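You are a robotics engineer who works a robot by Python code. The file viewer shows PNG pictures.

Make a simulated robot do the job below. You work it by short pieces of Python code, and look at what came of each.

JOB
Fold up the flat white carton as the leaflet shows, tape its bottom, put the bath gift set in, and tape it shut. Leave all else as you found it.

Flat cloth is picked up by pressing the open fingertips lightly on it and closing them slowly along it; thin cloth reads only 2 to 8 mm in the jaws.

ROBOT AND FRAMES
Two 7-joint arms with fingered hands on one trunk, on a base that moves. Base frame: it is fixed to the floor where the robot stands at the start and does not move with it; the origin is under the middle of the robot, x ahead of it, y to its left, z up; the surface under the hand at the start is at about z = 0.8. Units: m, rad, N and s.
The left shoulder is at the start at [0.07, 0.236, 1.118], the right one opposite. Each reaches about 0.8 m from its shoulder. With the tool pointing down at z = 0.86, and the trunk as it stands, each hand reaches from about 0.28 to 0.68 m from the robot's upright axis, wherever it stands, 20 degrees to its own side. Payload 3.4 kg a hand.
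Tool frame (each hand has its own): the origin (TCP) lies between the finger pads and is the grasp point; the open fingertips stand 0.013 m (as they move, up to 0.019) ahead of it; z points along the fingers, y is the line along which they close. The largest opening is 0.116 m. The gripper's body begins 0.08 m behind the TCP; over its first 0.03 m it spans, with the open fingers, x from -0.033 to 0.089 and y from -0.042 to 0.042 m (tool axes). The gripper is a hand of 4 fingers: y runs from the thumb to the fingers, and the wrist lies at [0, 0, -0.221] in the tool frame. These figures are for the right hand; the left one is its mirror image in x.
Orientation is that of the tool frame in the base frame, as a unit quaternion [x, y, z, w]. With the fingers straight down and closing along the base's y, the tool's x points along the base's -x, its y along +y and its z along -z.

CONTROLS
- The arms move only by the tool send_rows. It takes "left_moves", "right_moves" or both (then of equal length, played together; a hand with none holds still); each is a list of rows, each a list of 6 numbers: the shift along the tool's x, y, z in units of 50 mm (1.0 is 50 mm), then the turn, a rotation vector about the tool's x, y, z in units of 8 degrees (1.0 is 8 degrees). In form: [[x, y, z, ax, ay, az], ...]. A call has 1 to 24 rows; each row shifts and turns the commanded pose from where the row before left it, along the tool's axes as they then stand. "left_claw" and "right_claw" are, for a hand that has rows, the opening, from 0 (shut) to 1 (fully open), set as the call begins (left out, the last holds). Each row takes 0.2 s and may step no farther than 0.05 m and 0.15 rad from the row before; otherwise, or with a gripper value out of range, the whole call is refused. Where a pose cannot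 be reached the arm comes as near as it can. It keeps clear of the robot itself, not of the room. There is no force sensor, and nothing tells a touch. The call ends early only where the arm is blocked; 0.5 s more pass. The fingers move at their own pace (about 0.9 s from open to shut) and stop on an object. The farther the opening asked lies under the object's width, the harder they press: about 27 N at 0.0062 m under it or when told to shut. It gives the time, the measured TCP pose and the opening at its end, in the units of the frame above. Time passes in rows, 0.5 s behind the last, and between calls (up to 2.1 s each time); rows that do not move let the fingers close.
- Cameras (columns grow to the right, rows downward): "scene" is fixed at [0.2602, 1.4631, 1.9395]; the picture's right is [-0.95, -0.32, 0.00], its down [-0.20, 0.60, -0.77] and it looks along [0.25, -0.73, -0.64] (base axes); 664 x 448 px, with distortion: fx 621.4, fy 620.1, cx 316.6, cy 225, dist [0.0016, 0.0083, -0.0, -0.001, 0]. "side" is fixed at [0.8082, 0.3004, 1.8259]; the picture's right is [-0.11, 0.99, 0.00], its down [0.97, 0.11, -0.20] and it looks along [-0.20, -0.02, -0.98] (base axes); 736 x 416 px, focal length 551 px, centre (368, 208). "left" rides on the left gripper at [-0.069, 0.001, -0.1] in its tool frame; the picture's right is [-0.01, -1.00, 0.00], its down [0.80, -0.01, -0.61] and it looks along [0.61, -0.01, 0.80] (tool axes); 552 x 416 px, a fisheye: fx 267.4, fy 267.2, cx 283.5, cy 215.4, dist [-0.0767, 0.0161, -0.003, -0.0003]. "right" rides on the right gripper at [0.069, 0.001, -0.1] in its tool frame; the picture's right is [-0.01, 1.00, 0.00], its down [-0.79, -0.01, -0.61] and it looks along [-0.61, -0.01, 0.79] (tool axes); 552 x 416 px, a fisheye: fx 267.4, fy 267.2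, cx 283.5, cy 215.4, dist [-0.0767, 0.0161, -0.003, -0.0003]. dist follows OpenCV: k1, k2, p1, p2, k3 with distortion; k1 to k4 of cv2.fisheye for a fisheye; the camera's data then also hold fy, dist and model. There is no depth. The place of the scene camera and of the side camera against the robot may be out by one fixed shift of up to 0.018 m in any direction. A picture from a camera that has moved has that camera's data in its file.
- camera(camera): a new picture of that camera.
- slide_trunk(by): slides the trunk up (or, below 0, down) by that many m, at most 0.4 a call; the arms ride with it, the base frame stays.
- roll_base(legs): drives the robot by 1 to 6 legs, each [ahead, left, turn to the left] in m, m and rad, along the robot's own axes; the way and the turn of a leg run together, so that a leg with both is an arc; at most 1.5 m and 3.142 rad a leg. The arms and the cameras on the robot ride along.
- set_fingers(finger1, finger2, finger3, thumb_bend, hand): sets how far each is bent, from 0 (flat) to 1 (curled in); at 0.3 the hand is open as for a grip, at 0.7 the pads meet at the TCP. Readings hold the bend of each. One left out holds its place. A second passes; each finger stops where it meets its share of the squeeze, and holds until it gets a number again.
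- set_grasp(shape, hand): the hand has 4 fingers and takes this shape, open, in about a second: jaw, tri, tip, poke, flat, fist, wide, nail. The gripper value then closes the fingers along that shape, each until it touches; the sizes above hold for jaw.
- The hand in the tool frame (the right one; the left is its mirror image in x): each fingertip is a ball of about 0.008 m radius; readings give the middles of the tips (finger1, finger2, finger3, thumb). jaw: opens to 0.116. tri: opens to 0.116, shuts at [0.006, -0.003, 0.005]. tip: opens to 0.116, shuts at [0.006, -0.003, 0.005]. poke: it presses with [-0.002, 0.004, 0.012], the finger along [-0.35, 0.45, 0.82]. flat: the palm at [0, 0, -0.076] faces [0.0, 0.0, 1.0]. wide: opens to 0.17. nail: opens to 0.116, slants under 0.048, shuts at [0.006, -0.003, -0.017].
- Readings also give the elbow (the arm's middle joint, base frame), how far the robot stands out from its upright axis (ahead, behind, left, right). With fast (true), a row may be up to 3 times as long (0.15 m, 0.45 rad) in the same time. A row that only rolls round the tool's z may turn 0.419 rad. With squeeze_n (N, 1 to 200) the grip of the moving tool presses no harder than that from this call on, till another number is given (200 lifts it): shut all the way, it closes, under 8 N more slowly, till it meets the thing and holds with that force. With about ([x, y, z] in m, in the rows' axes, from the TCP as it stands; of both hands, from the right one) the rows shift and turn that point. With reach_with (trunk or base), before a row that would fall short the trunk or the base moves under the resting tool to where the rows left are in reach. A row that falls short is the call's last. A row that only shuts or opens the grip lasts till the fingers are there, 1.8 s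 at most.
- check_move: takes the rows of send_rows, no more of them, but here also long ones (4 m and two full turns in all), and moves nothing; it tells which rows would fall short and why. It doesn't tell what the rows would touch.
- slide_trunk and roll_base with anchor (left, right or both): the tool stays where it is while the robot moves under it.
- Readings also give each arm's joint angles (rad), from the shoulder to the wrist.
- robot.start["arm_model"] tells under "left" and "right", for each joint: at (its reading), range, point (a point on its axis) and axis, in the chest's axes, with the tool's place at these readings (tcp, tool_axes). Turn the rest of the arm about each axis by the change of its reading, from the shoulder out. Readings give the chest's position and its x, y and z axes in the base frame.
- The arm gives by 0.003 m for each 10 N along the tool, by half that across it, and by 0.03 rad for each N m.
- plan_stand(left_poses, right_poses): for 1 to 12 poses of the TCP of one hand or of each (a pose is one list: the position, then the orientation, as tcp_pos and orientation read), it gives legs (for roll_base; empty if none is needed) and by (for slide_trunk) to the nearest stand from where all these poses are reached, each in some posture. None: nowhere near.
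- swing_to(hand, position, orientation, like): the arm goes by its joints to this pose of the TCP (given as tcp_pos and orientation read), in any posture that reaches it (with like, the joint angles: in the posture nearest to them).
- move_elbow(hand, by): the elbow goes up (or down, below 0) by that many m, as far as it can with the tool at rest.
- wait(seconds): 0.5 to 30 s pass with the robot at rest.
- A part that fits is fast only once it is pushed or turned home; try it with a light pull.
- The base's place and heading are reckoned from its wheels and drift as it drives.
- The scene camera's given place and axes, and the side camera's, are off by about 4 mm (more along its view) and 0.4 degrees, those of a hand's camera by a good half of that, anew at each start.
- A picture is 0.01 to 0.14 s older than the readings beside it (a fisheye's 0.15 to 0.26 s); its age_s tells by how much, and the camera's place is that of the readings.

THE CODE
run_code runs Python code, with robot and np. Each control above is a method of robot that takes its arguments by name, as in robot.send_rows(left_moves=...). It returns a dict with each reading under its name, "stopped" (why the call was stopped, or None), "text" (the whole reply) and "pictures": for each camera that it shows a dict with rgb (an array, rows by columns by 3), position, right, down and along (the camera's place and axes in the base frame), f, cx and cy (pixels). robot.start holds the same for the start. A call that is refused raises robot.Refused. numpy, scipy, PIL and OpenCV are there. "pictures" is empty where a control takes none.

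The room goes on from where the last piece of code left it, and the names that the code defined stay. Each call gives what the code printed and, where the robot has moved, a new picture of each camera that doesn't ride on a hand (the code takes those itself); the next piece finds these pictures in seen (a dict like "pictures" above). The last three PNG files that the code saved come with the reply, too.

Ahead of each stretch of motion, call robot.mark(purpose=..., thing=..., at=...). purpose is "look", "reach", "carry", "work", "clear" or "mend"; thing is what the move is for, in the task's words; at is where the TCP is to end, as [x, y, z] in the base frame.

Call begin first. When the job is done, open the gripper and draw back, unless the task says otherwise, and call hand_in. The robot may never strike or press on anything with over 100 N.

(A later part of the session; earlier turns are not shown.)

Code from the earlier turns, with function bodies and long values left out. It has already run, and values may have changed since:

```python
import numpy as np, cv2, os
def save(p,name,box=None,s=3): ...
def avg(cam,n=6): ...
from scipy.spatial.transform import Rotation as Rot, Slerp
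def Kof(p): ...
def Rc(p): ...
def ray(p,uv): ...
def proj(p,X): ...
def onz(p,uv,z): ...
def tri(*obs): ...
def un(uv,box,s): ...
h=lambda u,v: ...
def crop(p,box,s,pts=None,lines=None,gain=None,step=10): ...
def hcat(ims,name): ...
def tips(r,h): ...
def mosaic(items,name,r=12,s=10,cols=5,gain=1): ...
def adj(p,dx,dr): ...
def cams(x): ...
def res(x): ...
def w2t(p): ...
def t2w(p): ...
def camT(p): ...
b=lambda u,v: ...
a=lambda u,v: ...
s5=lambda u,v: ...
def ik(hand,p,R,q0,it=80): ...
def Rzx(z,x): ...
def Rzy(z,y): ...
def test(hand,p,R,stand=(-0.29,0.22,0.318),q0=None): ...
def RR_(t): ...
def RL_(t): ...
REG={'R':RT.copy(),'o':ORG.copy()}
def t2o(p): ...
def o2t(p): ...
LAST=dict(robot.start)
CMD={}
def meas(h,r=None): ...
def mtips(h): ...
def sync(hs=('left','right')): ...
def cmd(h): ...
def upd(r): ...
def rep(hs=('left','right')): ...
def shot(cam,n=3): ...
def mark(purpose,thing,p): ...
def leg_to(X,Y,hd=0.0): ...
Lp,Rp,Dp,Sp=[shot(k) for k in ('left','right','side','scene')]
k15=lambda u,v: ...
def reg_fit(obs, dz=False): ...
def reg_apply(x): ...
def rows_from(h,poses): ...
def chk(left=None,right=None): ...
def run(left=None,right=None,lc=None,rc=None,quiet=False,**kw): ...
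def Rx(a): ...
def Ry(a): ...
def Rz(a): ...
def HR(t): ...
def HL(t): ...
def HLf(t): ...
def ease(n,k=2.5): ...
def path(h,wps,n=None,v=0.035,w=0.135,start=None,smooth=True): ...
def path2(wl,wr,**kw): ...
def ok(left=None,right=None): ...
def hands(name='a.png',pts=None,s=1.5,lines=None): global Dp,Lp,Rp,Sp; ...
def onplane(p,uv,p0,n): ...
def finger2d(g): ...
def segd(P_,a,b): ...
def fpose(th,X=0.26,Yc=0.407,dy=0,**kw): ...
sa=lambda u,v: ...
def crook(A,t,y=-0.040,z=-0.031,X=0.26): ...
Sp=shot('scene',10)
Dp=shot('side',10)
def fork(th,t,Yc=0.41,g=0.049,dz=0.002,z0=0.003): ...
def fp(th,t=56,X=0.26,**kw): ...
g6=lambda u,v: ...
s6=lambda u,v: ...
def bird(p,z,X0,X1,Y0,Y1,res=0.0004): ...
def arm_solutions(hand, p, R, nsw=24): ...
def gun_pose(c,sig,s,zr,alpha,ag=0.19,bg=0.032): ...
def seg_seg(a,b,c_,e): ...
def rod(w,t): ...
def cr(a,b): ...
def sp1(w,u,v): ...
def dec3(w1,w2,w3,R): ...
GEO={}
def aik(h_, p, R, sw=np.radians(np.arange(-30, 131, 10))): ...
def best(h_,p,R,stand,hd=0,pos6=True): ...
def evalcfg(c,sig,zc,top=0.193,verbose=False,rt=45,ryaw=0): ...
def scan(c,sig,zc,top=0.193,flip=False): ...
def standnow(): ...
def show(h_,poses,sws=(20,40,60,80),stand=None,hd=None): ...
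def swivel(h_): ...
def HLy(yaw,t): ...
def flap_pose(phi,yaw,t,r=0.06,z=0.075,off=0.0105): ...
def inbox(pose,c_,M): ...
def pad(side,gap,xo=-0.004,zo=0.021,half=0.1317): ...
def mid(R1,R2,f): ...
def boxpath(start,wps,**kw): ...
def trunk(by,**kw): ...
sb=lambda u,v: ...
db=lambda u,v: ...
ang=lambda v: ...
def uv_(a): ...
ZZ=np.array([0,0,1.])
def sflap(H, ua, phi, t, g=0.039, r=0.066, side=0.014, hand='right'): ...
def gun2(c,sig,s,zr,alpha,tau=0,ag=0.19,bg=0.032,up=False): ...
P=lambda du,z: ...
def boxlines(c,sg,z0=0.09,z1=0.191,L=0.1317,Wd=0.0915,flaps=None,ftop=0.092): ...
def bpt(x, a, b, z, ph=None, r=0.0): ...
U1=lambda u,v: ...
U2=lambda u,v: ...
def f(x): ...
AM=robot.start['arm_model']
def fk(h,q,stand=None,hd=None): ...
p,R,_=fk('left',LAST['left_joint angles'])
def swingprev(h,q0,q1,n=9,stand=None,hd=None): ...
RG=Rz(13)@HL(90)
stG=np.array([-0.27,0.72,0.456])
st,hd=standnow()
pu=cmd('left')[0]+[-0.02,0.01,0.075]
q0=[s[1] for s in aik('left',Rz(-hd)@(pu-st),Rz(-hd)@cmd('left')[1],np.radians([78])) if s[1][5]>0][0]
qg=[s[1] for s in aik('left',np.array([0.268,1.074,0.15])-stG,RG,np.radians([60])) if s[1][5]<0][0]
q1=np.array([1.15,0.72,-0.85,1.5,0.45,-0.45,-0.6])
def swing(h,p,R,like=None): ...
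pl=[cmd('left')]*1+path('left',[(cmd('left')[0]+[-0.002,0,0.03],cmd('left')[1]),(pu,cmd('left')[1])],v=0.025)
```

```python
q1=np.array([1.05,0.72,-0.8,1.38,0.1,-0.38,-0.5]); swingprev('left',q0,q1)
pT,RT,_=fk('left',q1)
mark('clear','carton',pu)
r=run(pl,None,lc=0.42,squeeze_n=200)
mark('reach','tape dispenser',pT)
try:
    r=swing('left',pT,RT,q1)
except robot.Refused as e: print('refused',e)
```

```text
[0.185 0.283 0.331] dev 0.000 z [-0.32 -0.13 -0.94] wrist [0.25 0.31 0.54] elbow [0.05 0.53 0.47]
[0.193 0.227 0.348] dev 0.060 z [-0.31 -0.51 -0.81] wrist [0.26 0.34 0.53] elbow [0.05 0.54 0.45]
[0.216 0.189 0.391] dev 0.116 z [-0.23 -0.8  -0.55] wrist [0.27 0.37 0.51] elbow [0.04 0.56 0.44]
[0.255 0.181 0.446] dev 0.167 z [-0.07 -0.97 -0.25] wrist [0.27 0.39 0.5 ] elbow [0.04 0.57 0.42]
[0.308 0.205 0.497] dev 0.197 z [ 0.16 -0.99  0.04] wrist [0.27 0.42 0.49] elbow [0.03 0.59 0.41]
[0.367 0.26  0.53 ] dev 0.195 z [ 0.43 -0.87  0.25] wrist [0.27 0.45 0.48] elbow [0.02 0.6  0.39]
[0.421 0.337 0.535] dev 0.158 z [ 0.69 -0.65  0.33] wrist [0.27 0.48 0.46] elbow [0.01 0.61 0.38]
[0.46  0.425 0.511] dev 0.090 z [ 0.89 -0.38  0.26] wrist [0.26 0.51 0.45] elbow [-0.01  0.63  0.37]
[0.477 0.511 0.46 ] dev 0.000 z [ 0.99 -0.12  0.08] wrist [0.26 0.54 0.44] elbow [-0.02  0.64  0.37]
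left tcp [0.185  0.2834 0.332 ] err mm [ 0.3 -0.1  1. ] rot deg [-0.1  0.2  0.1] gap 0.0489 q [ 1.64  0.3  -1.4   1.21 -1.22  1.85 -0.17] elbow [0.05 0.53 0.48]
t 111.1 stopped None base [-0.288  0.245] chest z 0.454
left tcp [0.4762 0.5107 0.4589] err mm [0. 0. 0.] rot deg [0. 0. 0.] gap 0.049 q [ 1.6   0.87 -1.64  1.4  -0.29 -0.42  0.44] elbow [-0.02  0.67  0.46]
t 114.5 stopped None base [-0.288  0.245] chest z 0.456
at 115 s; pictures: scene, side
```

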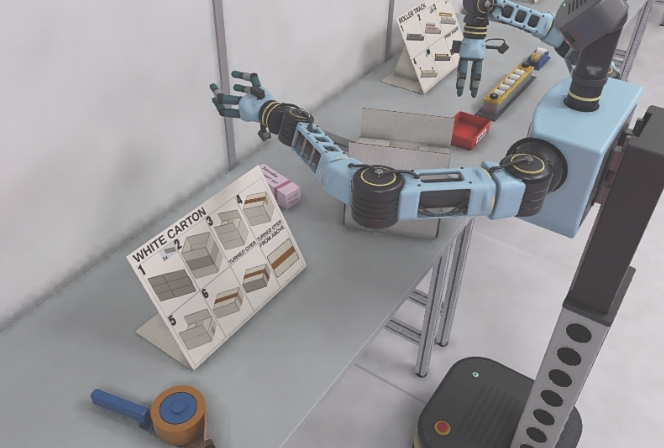

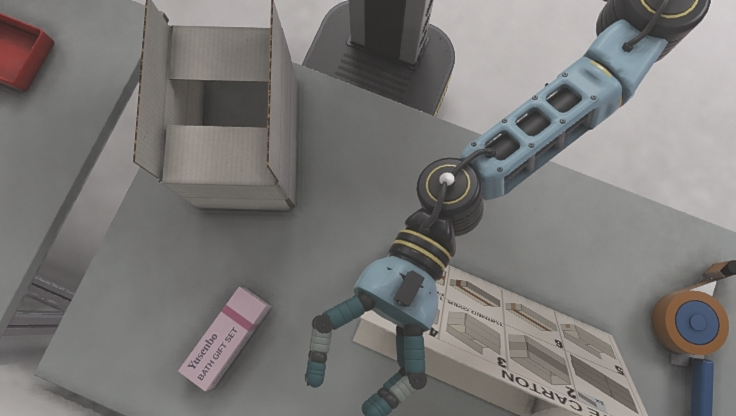

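```python
BOX=np.array([0.1801,0.1656,23.5,2.1]); DB=shot('side')
lg=leg_to(-0.275,0.72,0.0); print(lg)
mark('reach','tape dispenser',cmd('left')[0]+[0.013,0.475,0])
r=upd(robot.roll_base(legs=[lg])); sync(); rep()
hands('a.png',pts=[(0.0795,1.064,0.054),(0.097,1.0415,0.054),(0.197,1.030,0.054),(0.25,1.07,0.042),(0.372,1.098,0.042),(0,0,0),(0.257,0.499,0),(0.257,0.92,0)],lines=boxlines(BOX,BOX[2],flaps=(0,0)))
```

```text
[0.012171046153319575, 0.4755263846751683, 0.0049052795774733315]
left tcp [0.4912 0.9865 0.4599] err mm [0. 0. 0.] rot deg [0. 0. 0.] gap 0.049 q [ 1.6   0.87 -1.64  1.4  -0.29 -0.43  0.44] elbow [-0.    1.14  0.46]
right tcp [0.1146 0.4563 0.3494] err mm [0. 0. 0.] rot deg [0. 0. 0.] gap 0.0576 q [ 1.46  1.23 -1.1   1.97 -1.2   1.84  1.96] elbow [-0.09  0.23  0.46]
t 117.9 stopped None base [-0.277  0.722] chest z 0.457
at 118 s; pictures: scene, side, a.png
```

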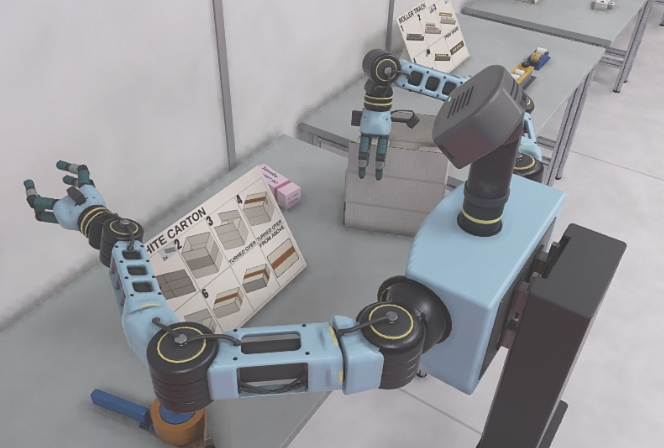

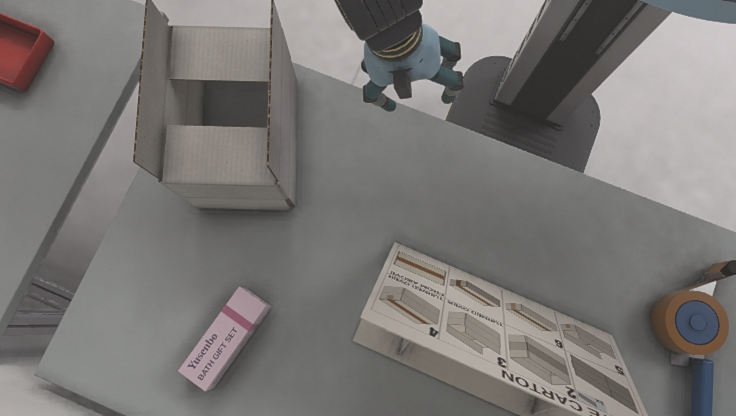

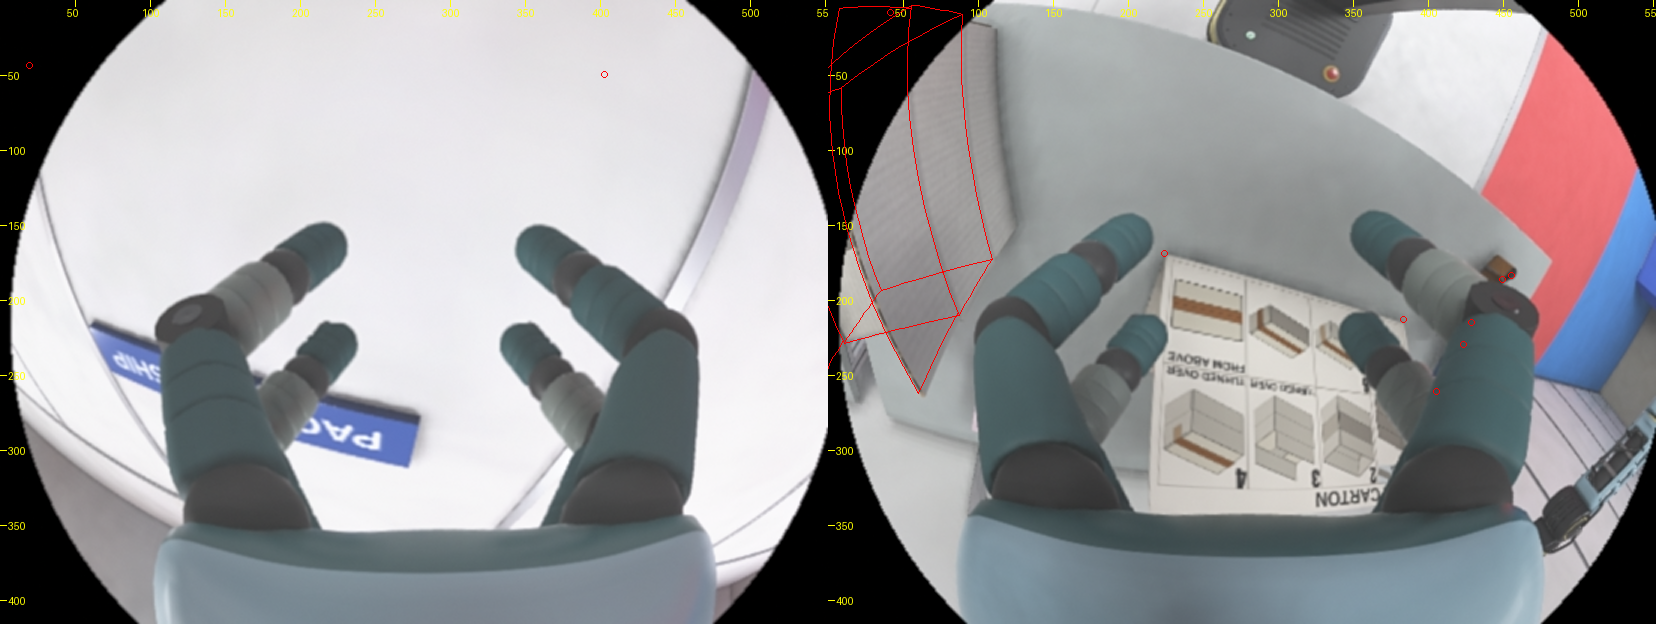

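```python
Rn=cmd('left')[1]
pl=path('left',[(np.array([0.40,1.06,0.33]),mid(Rn,RG,0.5)),(np.array([0.25,1.07,0.15]),RG)],v=0.04)
print(len(pl),ok(pl))
mark('reach','tape dispenser',(0.268,1.074,0.028))
r=run(pl,None)
Lp=shot('left')
crop(Lp,(0,0,552,416),2.6,pts=[(0.0795,1.064,0.054),(0.097,1.0415,0.054),(0.197,1.030,0.054),(0.25,1.07,0.042),(0.372,1.098,0.042),(0.257,0.92,0)],step=20).save('a.png')
```

```text
15 True
left tcp [0.251  1.0671 0.1484] err mm [ 1.  -2.9 -1.6] rot deg [ 0.  -0.1 -0.1] gap 0.049 q [ 1.78  0.93 -2.15  1.43  1.76 -1.18 -0.92] elbow [-0.02  1.16  0.48]
t 121.4 stopped None base [-0.277  0.722] chest z 0.458
at 121 s; pictures: scene, side, a.png
```

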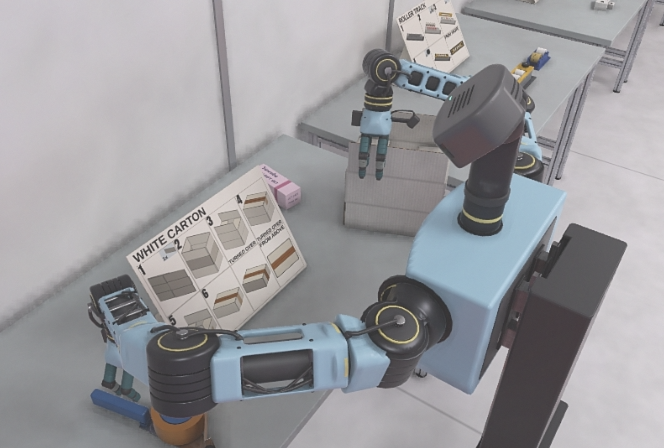

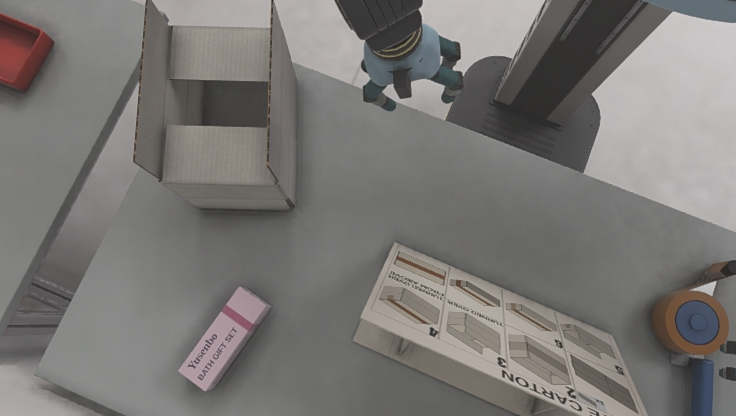

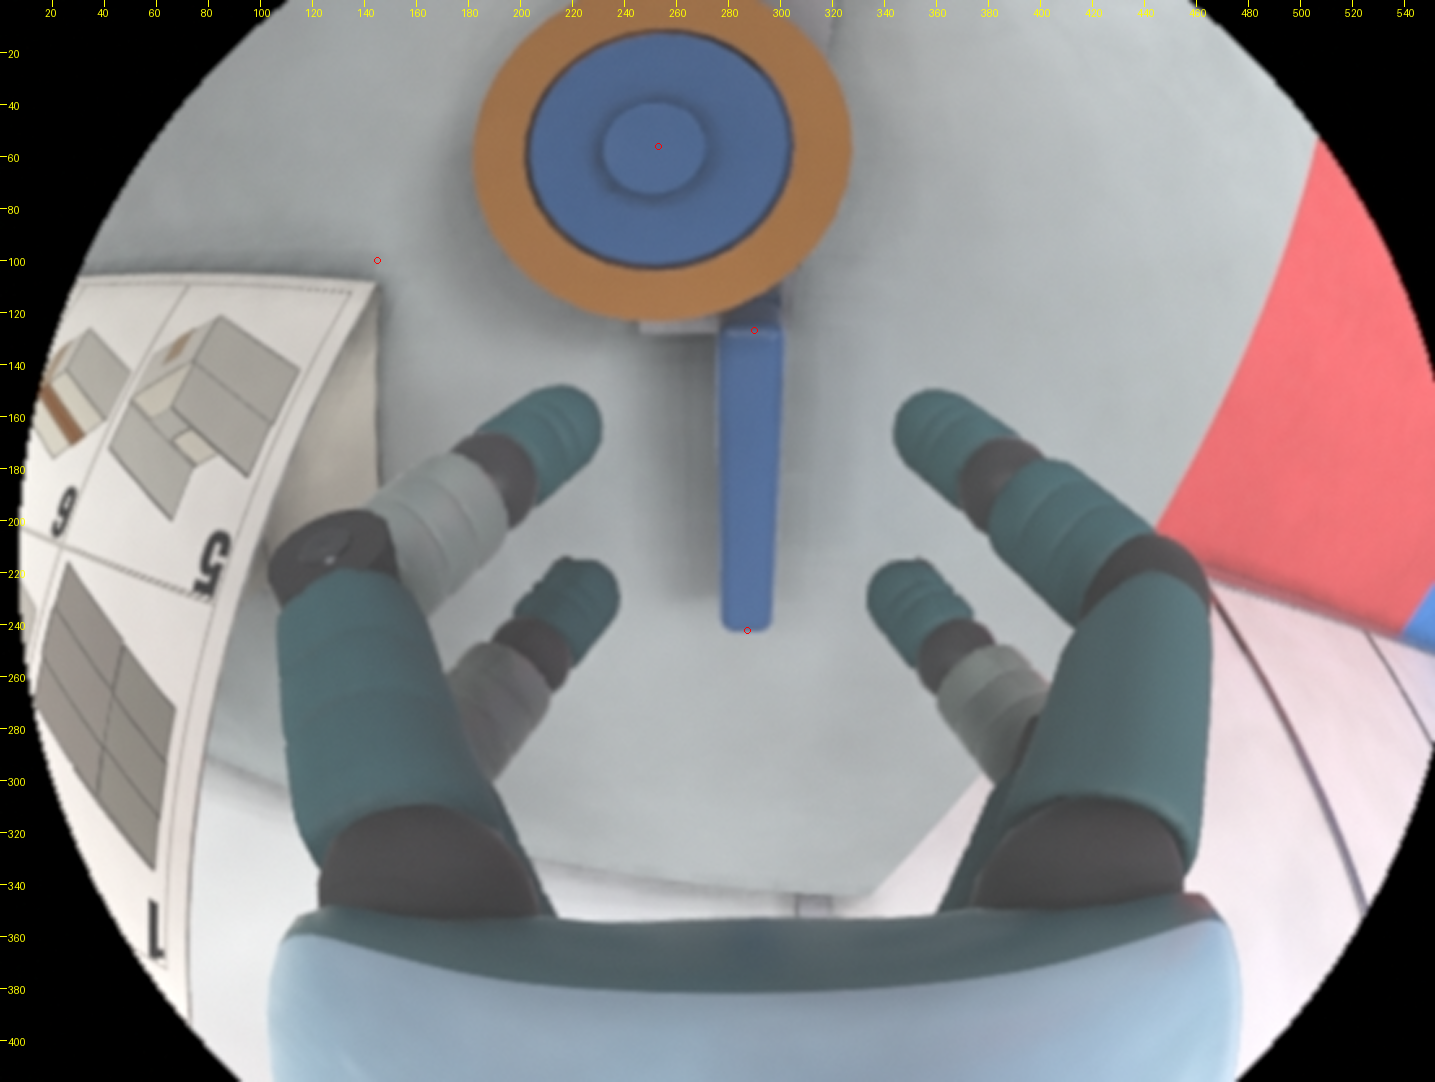

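```python
e=[onz(Lp,uv,0.042) for uv in ((277,130),(301,130),(277.5,238),(296.7,238))]; print(np.round(e,4))
h0=(e[0]+e[1])/2; h1=(e[2]+e[3])/2; yaw=ang(h1-h0); print(h0,h1,yaw, 'roll rear',onz(Lp,(252,123),0.054),'roll c',onz(Lp,(253,57),0.054))
ad=uv_(yaw); rol0=np.array([0.0795,1.064,0]); 
G=h0+ad*(0.197-(h0-rol0)@ad); G[2]=0.032; RG=Rz(yaw)@HL(90); print(G,(G-rol0)@uv_(yaw-90))
pl=path('left',[(G+[0,0,0.05],RG),(G,RG)],v=0.028)
print(len(pl),ok(pl))
```

```text
[[0.255  1.0606 0.042 ]
 [0.2503 1.0795 0.042 ]
 [0.3687 1.0869 0.042 ]
 [0.3641 1.1063 0.042 ]]
[0.2527 1.0701 0.042 ] [0.3664 1.0966 0.042 ] 13.129964525334195 roll rear [0.2492 1.0402 0.054 ] roll c [0.1976 1.0303 0.054 ]
[0.2789 1.0762 0.032 ] 0.03343819198618968
7 True
at 121 s; pictures: scene, side
```

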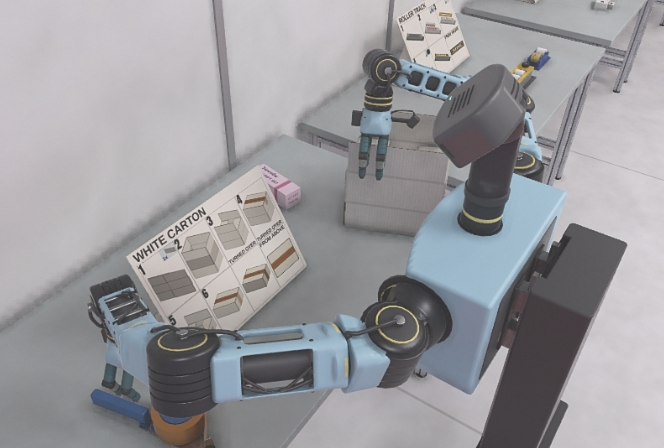

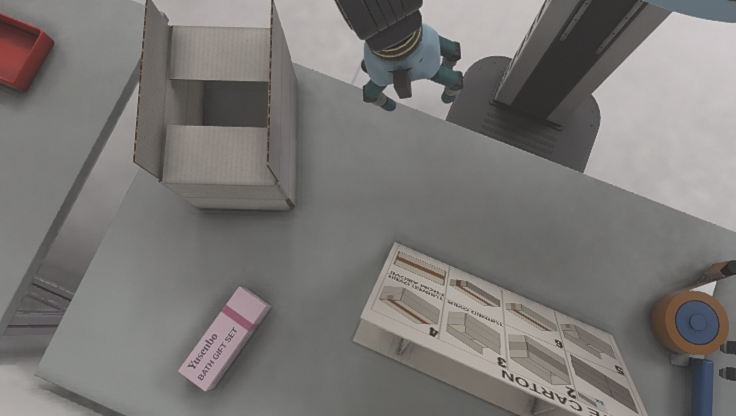

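```python
print(np.round(LAST['left_fingertips'],4))
G[2]=0.034
pl=path('left',[(G+[0,0,0.05],RG),(G,RG)],v=0.028)
mark('reach','tape dispenser',G)
r=run(pl,None)
Lp=shot('left'); print(mtips('left'))
e=[h0+s*0.0097*uv_(yaw+90) for s in (-1,1)]+[h1+s*0.0097*uv_(yaw+90) for s in (-1,1)]
crop(Lp,(0,0,552,416),2.2,lines=[(e[0],e[2]),(e[1],e[3])],step=20).save('a.png')
```

```text
[[-0.0193  0.0322  0.0032]
 [ 0.0184  0.0318  0.0045]
 [ 0.0192 -0.0315  0.005 ]
 [-0.0176 -0.0323  0.0044]]
left tcp [0.2796 1.0726 0.0347] err mm [ 0.6 -3.5  0.7] rot deg [0.1 0.  0.3] gap 0.049 q [ 1.42  0.7  -2.07  0.99  1.82 -1.02 -1.09] elbow [0.02 1.11 0.41]
t 123.3 stopped None base [-0.277  0.722] chest z 0.458
[[0.2683 1.0368 0.0314]
 [0.3049 1.046  0.0301]
 [0.2909 1.1078 0.0298]
 [0.2549 1.1    0.0304]]
at 123 s; pictures: scene, side, a.png
```

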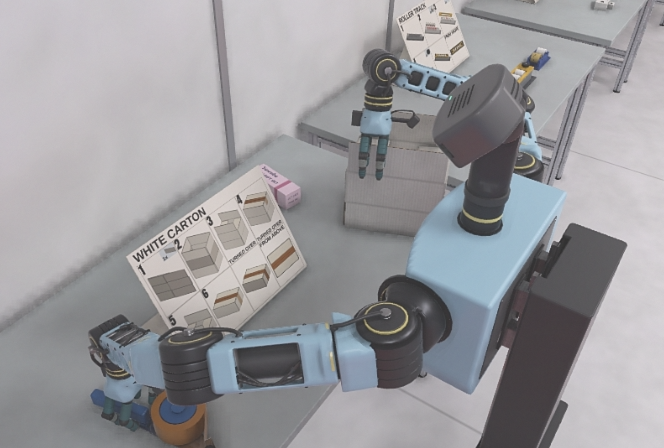

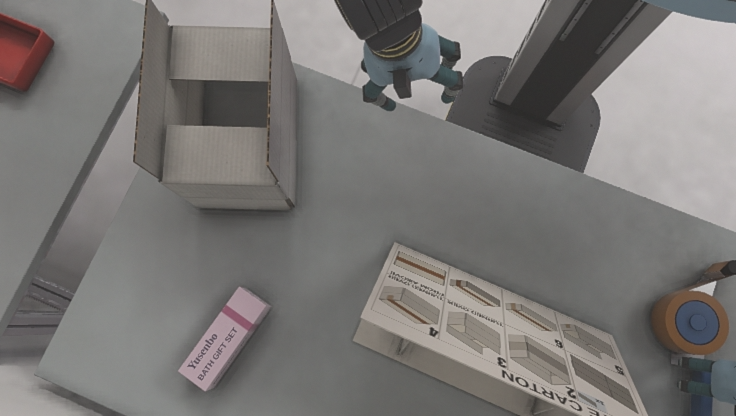

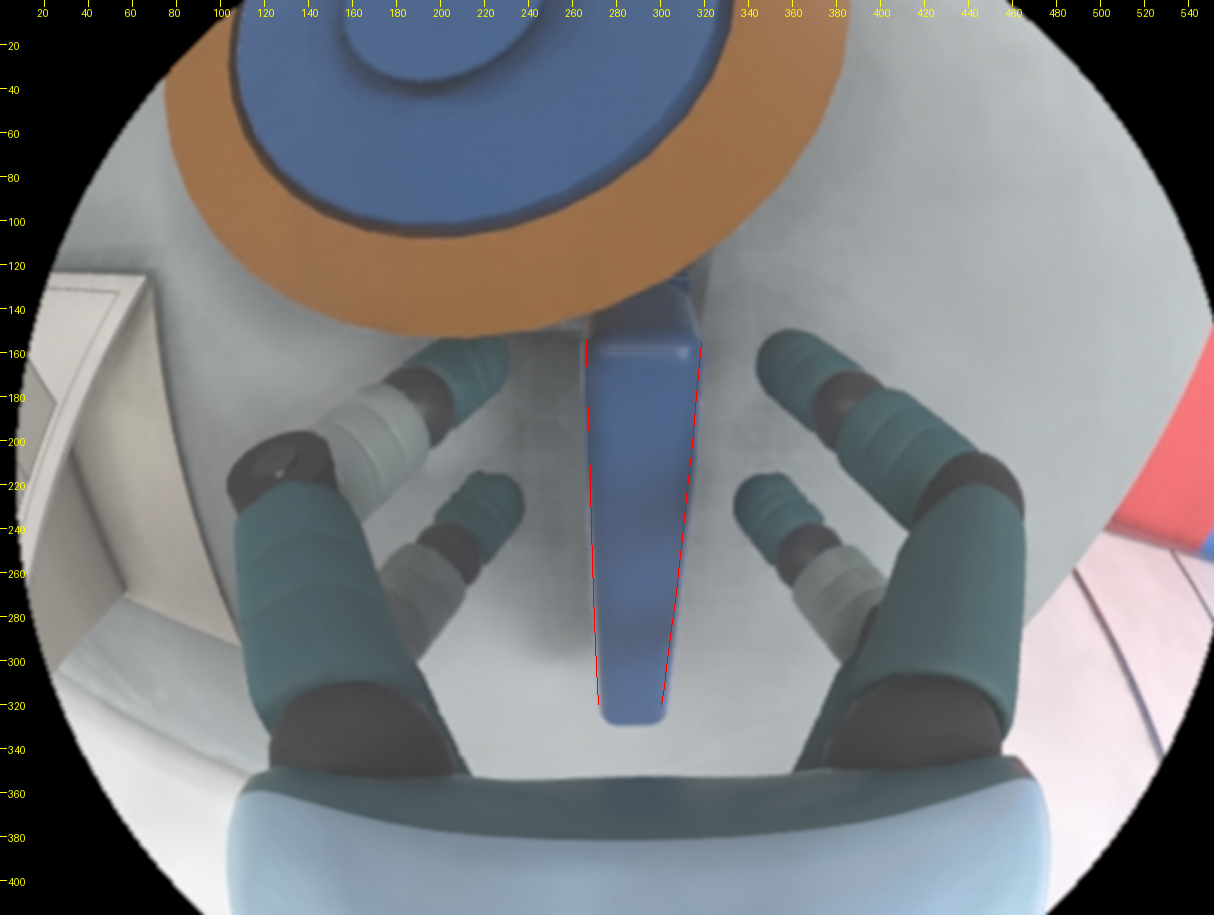

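```python
def resync(h,off): CMD[h]=(CMD[h][0]+REG['R']@np.array(off),CMD[h][1])
resync('left',[0.0008,-0.0032,0])
G[2]=0.031
mark('reach','tape dispenser',G)
r=run([(G,RG)]*1,None,quiet=True) if False else None
r=run([(G,RG)]*7,None,lc=0.0,squeeze_n=200)
print(mtips('left')); print(np.round(LAST['left_fingertips'],4))
Lg=Lp=shot('left'); GRASP=meas('left')
crop(Lp,(0,0,552,416),2.2,lines=[(e[0],e[2]),(e[1],e[3])],step=20).save('a.png')
```

```text
left tcp [0.2784 1.0769 0.0318] err mm [-0.5  0.7  0.8] rot deg [0.  0.  0.3] gap 0.0179 q [ 1.41  0.7  -2.06  0.97  1.82 -1.01 -1.1 ] elbow [0.01 1.11 0.4 ]
t 125.2 stopped None base [-0.277  0.722] chest z 0.458
[[0.2646 1.0562 0.0276]
 [0.3009 1.0645 0.0277]
 [0.293  1.0957 0.028 ]
 [0.2574 1.086  0.0284]]
[[-0.0183  0.0169  0.0042]
 [ 0.019   0.0173  0.0041]
 [ 0.0186 -0.0149  0.0038]
 [-0.0183 -0.0138  0.0034]]
at 125 s; pictures: scene, side, a.png
```

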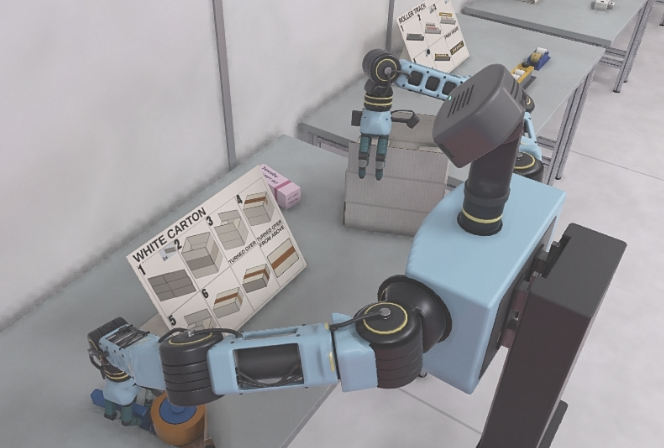

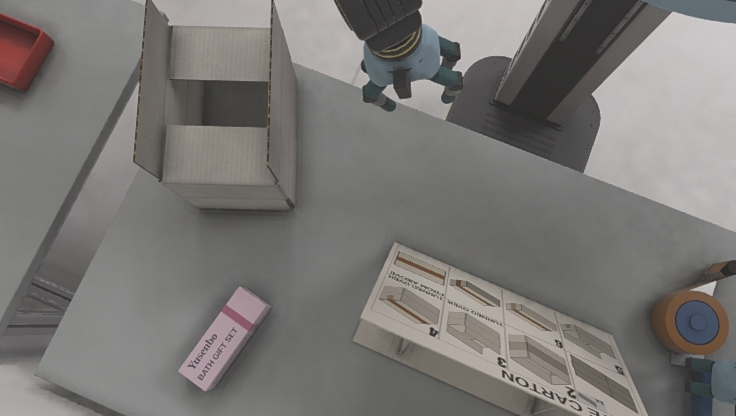

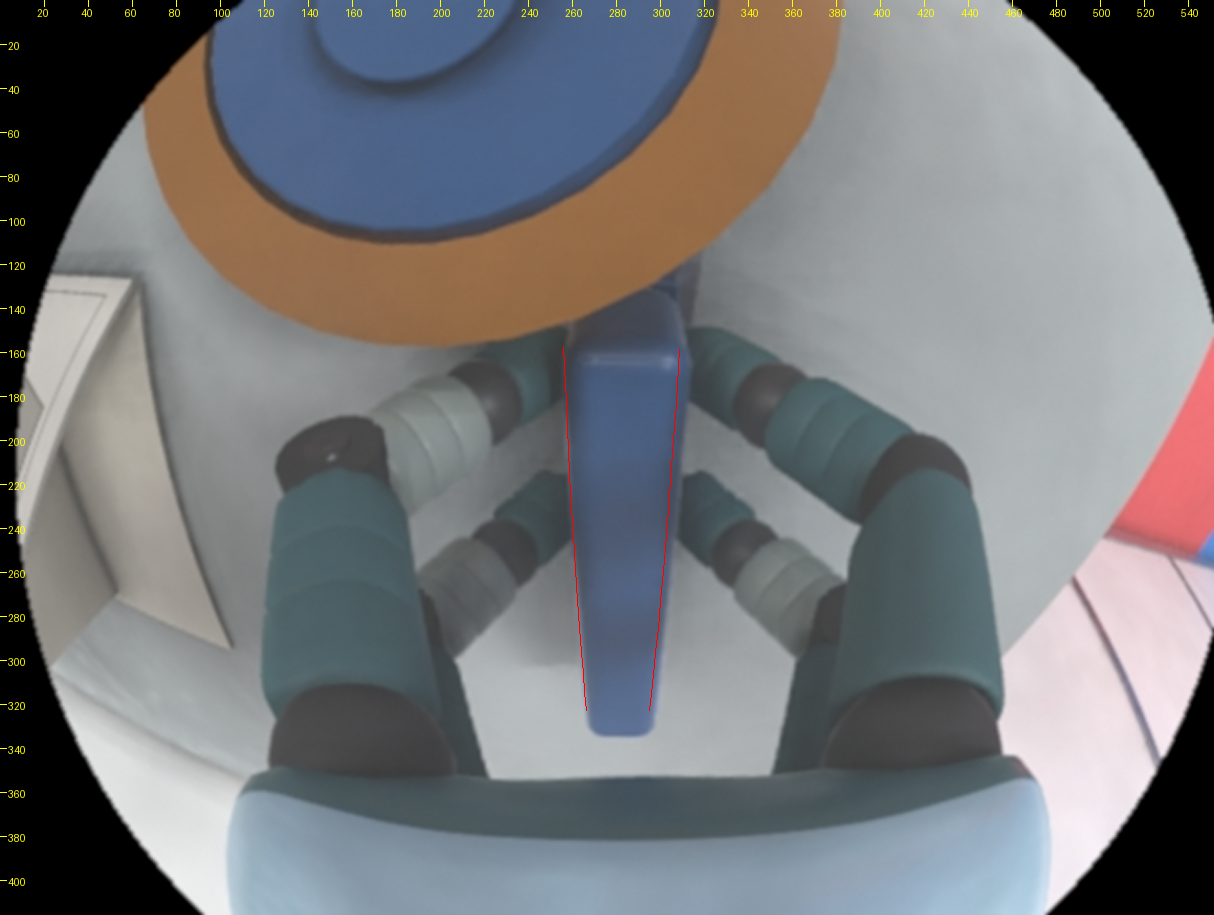

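```python
mark('carry','tape dispenser',(0.24,1.02,0.42))
pl=path('left',[(G+[0,0,0.04],RG)],v=0.02)
r=run(pl,None)
print(np.round(LAST['left_fingertips'],4))
Lp=shot('left')
def blend(p,q,name,s=2.2,box=(0,0,552,416)):
    a=np.asarray(p['rgb'],float).mean(2); b=np.asarray(q['rgb'],float).mean(2); z=dict(p); z['rgb']=np.stack([a,b,b],-1); crop(z,box,s,step=20).save(name)
blend(Lg,Lp,'a.png')
```

```text
left tcp [0.28   1.0778 0.0714] err mm [1.1 1.6 0.4] rot deg [ 0.2 -0.4  0.3] gap 0.0179 q [ 1.56  0.77 -2.12  1.11  1.82 -1.06 -1.05] elbow [0.01 1.13 0.43]
t 126.7 stopped None base [-0.277  0.722] chest z 0.453
[[-0.0183  0.0169  0.0042]
 [ 0.019   0.0173  0.0041]
 [ 0.0186 -0.0149  0.0038]
 [-0.0183 -0.0138  0.0034]]
at 127 s; pictures: scene, side, a.png
```

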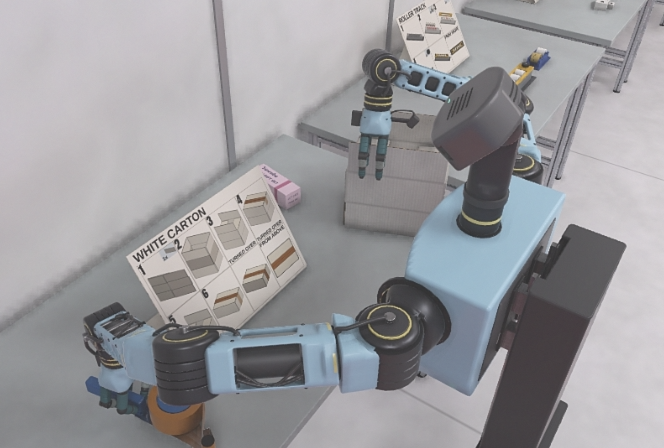

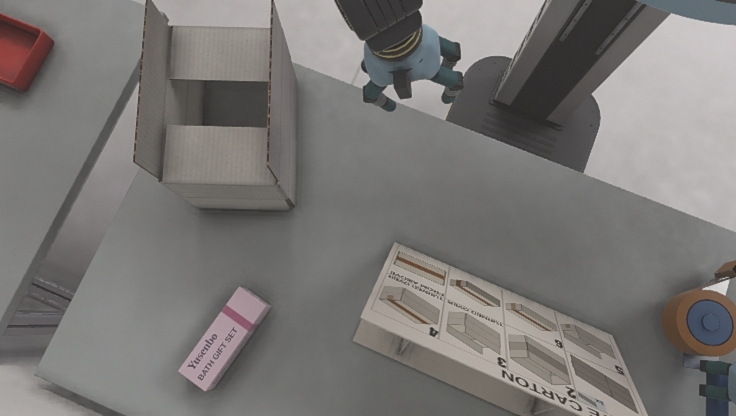

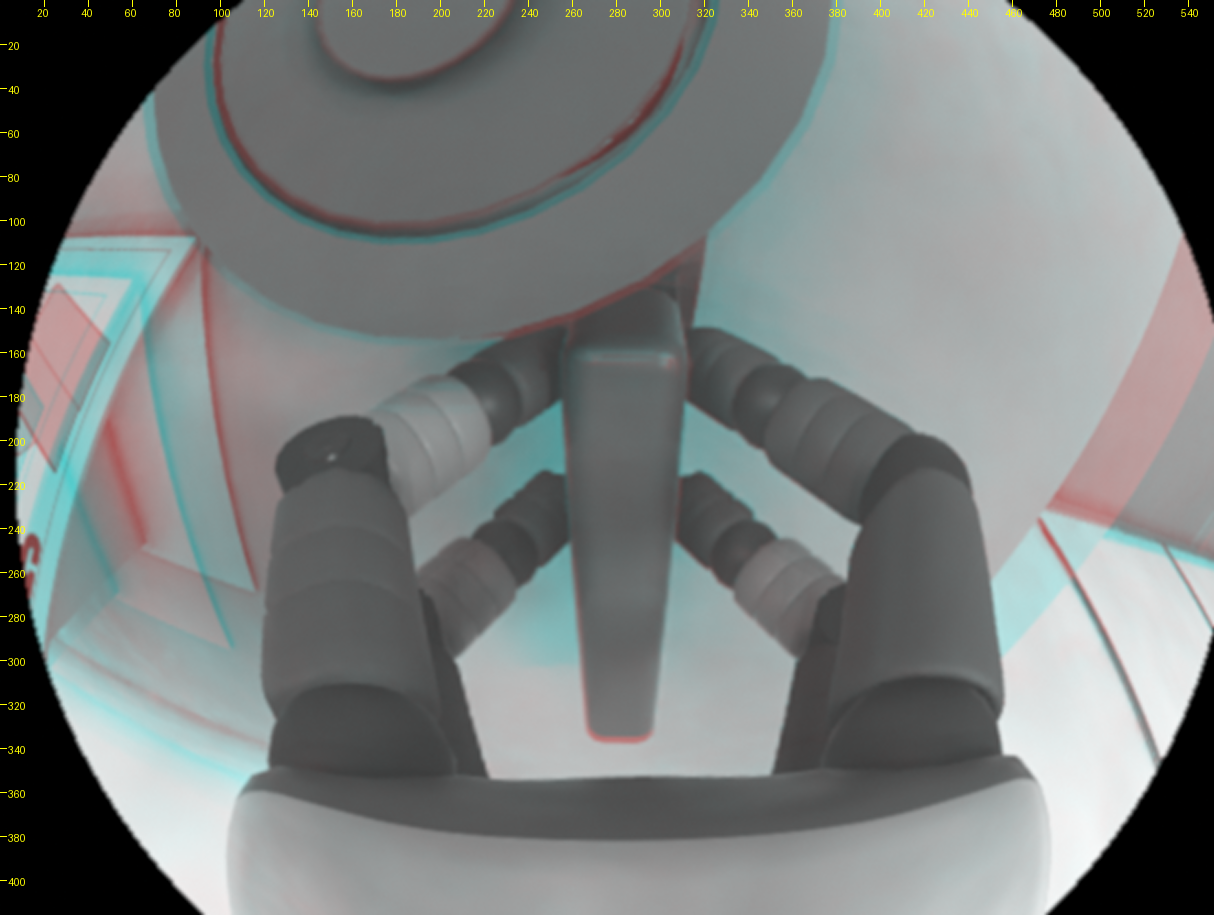

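```python
RS=Rzx(uv_(-10),ZZ)
pl=path('left',[(np.array([0.28,1.076,0.19]),mid(RG,RS,0.28)),(np.array([0.265,1.055,0.33]),mid(RG,RS,0.68)),(np.array([0.245,1.02,0.41]),RS)],v=0.035,w=0.12)
print(len(pl),ok(pl))
show('left',[pl[-1]],(20,40,60,80,100))
if ok(pl):
    mark('carry','tape dispenser',pl[-1][0])
    r=run(pl,None)
    hands('a.png'); blend(Lg,Lp,'b.png')
```

```text
16 True
[0.245 1.02  0.41 ] 20:(2.4|0.7 -0.9 -1.7) 20:(2.4|-2.4 0.9 1.5) 40:(2.4|0.6 -0.7 -1.3) 40:(2.4|-2.5 0.7 1.8) 60:(2.4|0.3 -0.5 -0.8) 60:(2.4|-2.8 0.5 2.3) 80:(2.4|-0.1 -0.5 -0.2) 80:(2.4|-0.1 -0.5 -0.2) 100:(2.4|-0.5 -0.6 0.4) 100:(2.4|2.7 0.6 -2.7)
left tcp [0.2449 1.0205 0.409 ] err mm [-0.1  0.5 -1. ] rot deg [-0.2  0.1  0.2] gap 0.0178 q [ 2.03  1.79 -2.17  2.43 -0.24 -0.5   0.06] elbow [-0.23  1.23  0.43]
t 130.5 stopped None base [-0.277  0.722] chest z 0.455
at 131 s; pictures: scene, side, a.png, b.png
```

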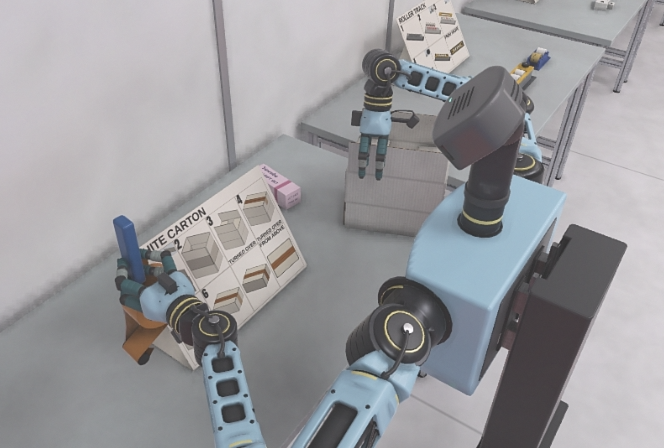

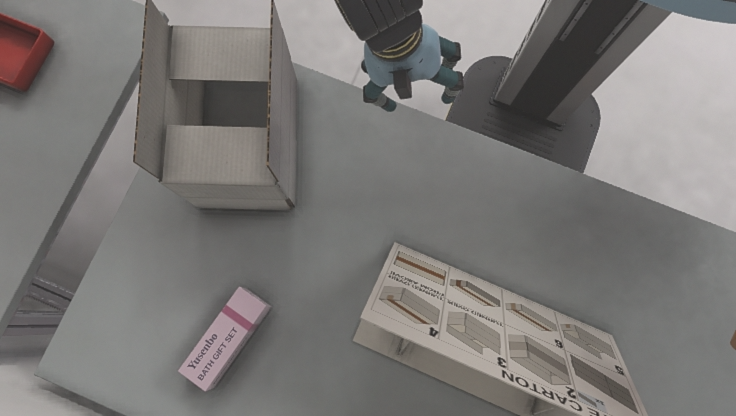

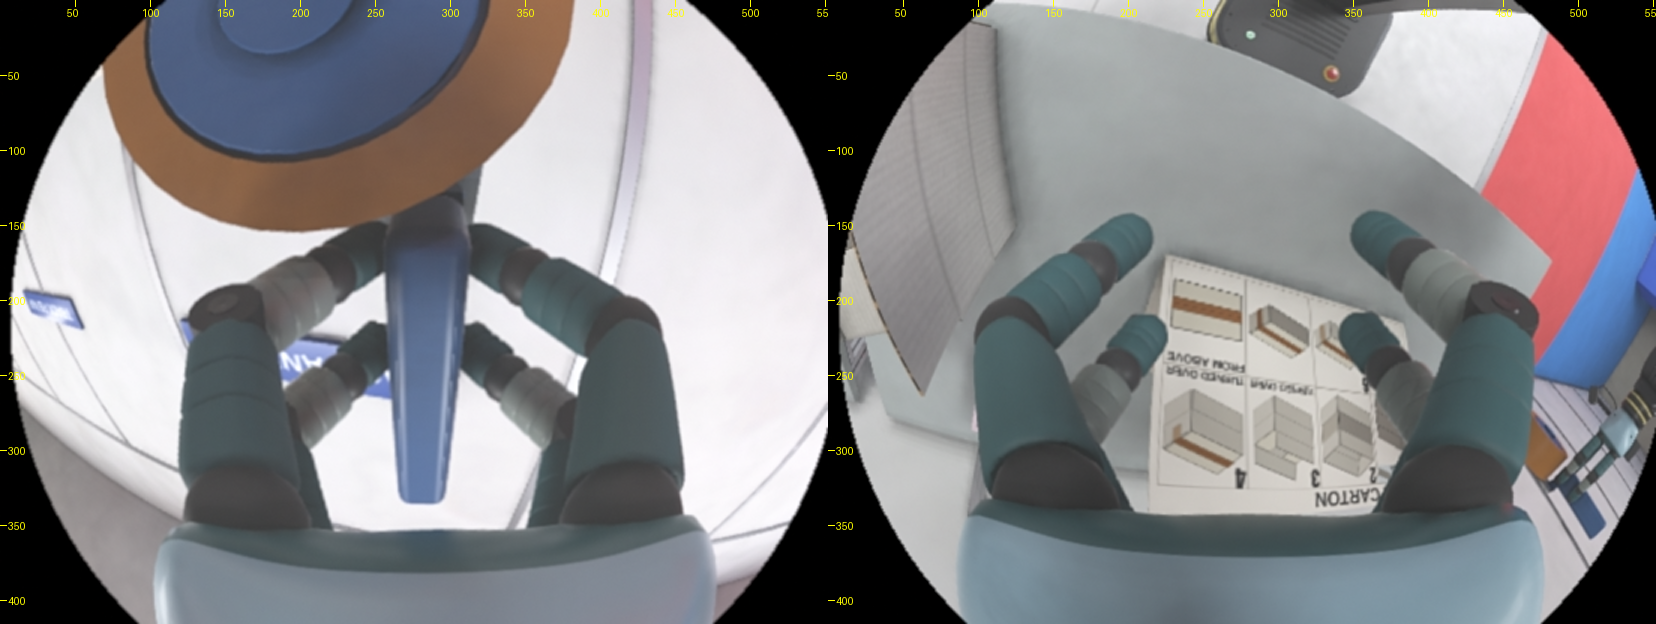

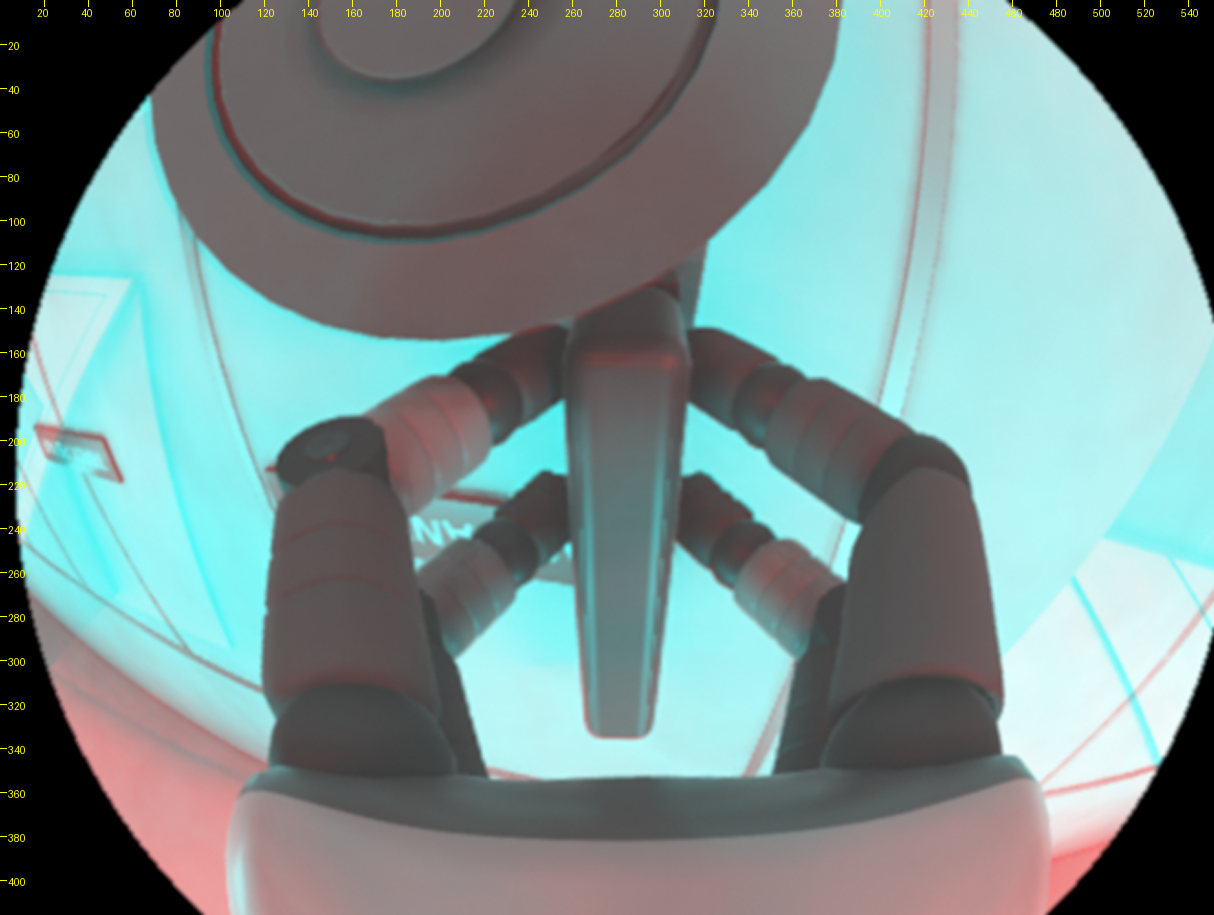

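```python
lg=leg_to(-0.285,0.251,0.0); print(lg)
mark('carry','tape dispenser',cmd('left')[0]+[-0.008,-0.471,0])
r=upd(robot.roll_base(legs=[lg])); sync(); rep()
hands('a.png',pts=[(0,0,0),(0.257,0.499,0)],lines=boxlines(BOX,BOX[2],flaps=(0,0)))
```

```text
[-0.007400831823349955, -0.47063883889890445, 0.0039052795774733307]
left tcp [0.2345 0.557  0.4093] err mm [0. 0. 0.] rot deg [0. 0. 0.] gap 0.0179 q [ 2.03  1.79 -2.17  2.43 -0.24 -0.51  0.06] elbow [-0.24  0.76  0.42]
right tcp [ 0.1087 -0.0086  0.3503] err mm [0. 0. 0.] rot deg [0. 0. 0.] gap 0.0576 q [ 1.46  1.22 -1.1   1.96 -1.2   1.84  1.96] elbow [-0.09 -0.23  0.46]
t 133.8 stopped None base [-0.286  0.25 ] chest z 0.454
at 134 s; pictures: scene, side, a.png
```

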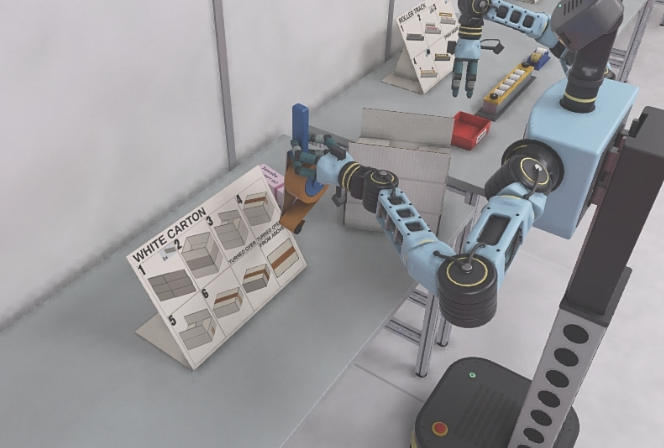

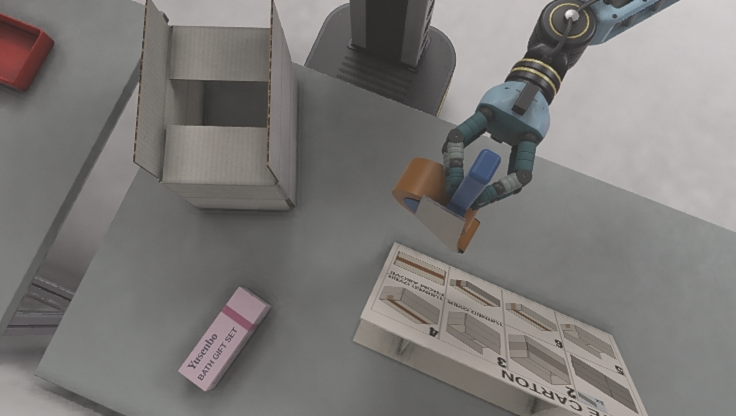

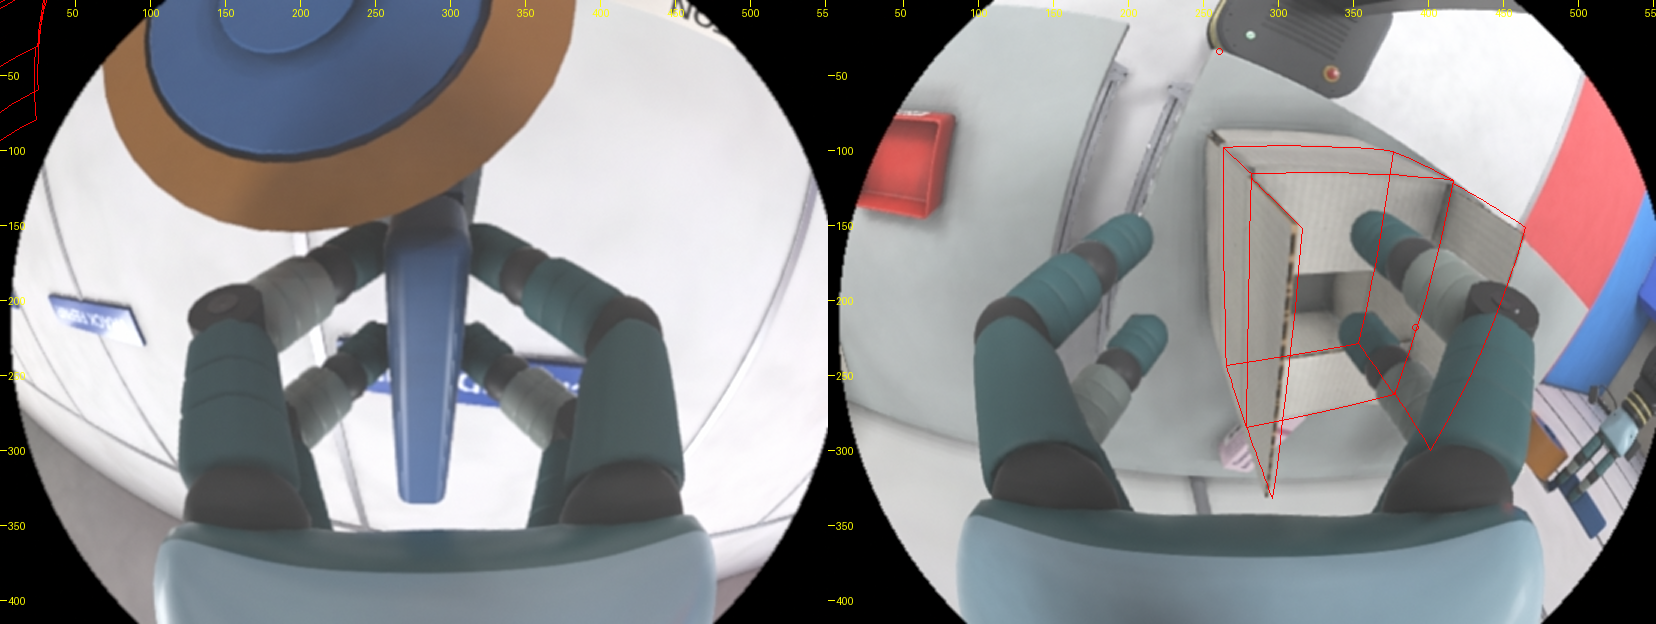

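```python
pG,RGm=GRASP
def g2t(a,b,z): return RGm.T@(rol0+a*uv_(13.1)+b*uv_(13.1-90)+[0,0,z]-pG)
GUN=dict(rol=g2t(0,0,0.029),rolN=g2t(0,0,0.054),rolF=g2t(0,0,0.004),blN=g2t(0.012,0.026,0.054),blF=g2t(0.012,0.026,0.004),roll=g2t(0.107,0.0595,0.054),hend=g2t(0.293,0.033,0.028))
print({k:np.round(v,4) for k,v in GUN.items()})
def gunlines(pose=None):
    p,R=pose or meas('left'); T=lambda v:p+R@v; ls=[(T(GUN['rolN']),T(GUN['rolF'])),(T(GUN['blN']),T(GUN['blF']))]
    for z in (0.004,0.054):
        for c,r_ in (((0,0),0.0117),((0.107,0.0595),0.054)):
            cs=[T(g2t(c[0]+r_*np.cos(t),c[1]+r_*np.sin(t),z)) for t in np.linspace(0,2*np.pi,17)]; ls+=list(zip(cs[:-1],cs[1:]))
    return ls
hcat([crop(Sp,(265,95,345,245),6,gain=True),crop(Sp,(265,95,345,245),6,lines=gunlines(),gain=True)],'a.png')
hcat([crop(Dp,(385,135,515,265),6,gain=True),crop(Dp,(385,135,515,265),6,lines=gunlines(),gain=True)],'b.png')
hcat([crop(Rp,(230,70,500,350),3.2,step=20),crop(Dp,(110,0,330,230),3.8,step=20)],'c.png')
```

```text
{'rol': array([-0.1964, -0.0338,  0.0028]), 'rolN': array([-0.1964, -0.0338, -0.0222]), 'rolF': array([-0.1964, -0.0338,  0.0278]), 'blN': array([-0.1846, -0.0077, -0.0222]), 'blF': array([-0.1846, -0.0077,  0.0278]), 'roll': array([-0.0898,  0.0264, -0.0222]), 'hend': array([0.0963, 0.0011, 0.0038])}
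at 134 s; pictures: a.png, b.png, c.png
```

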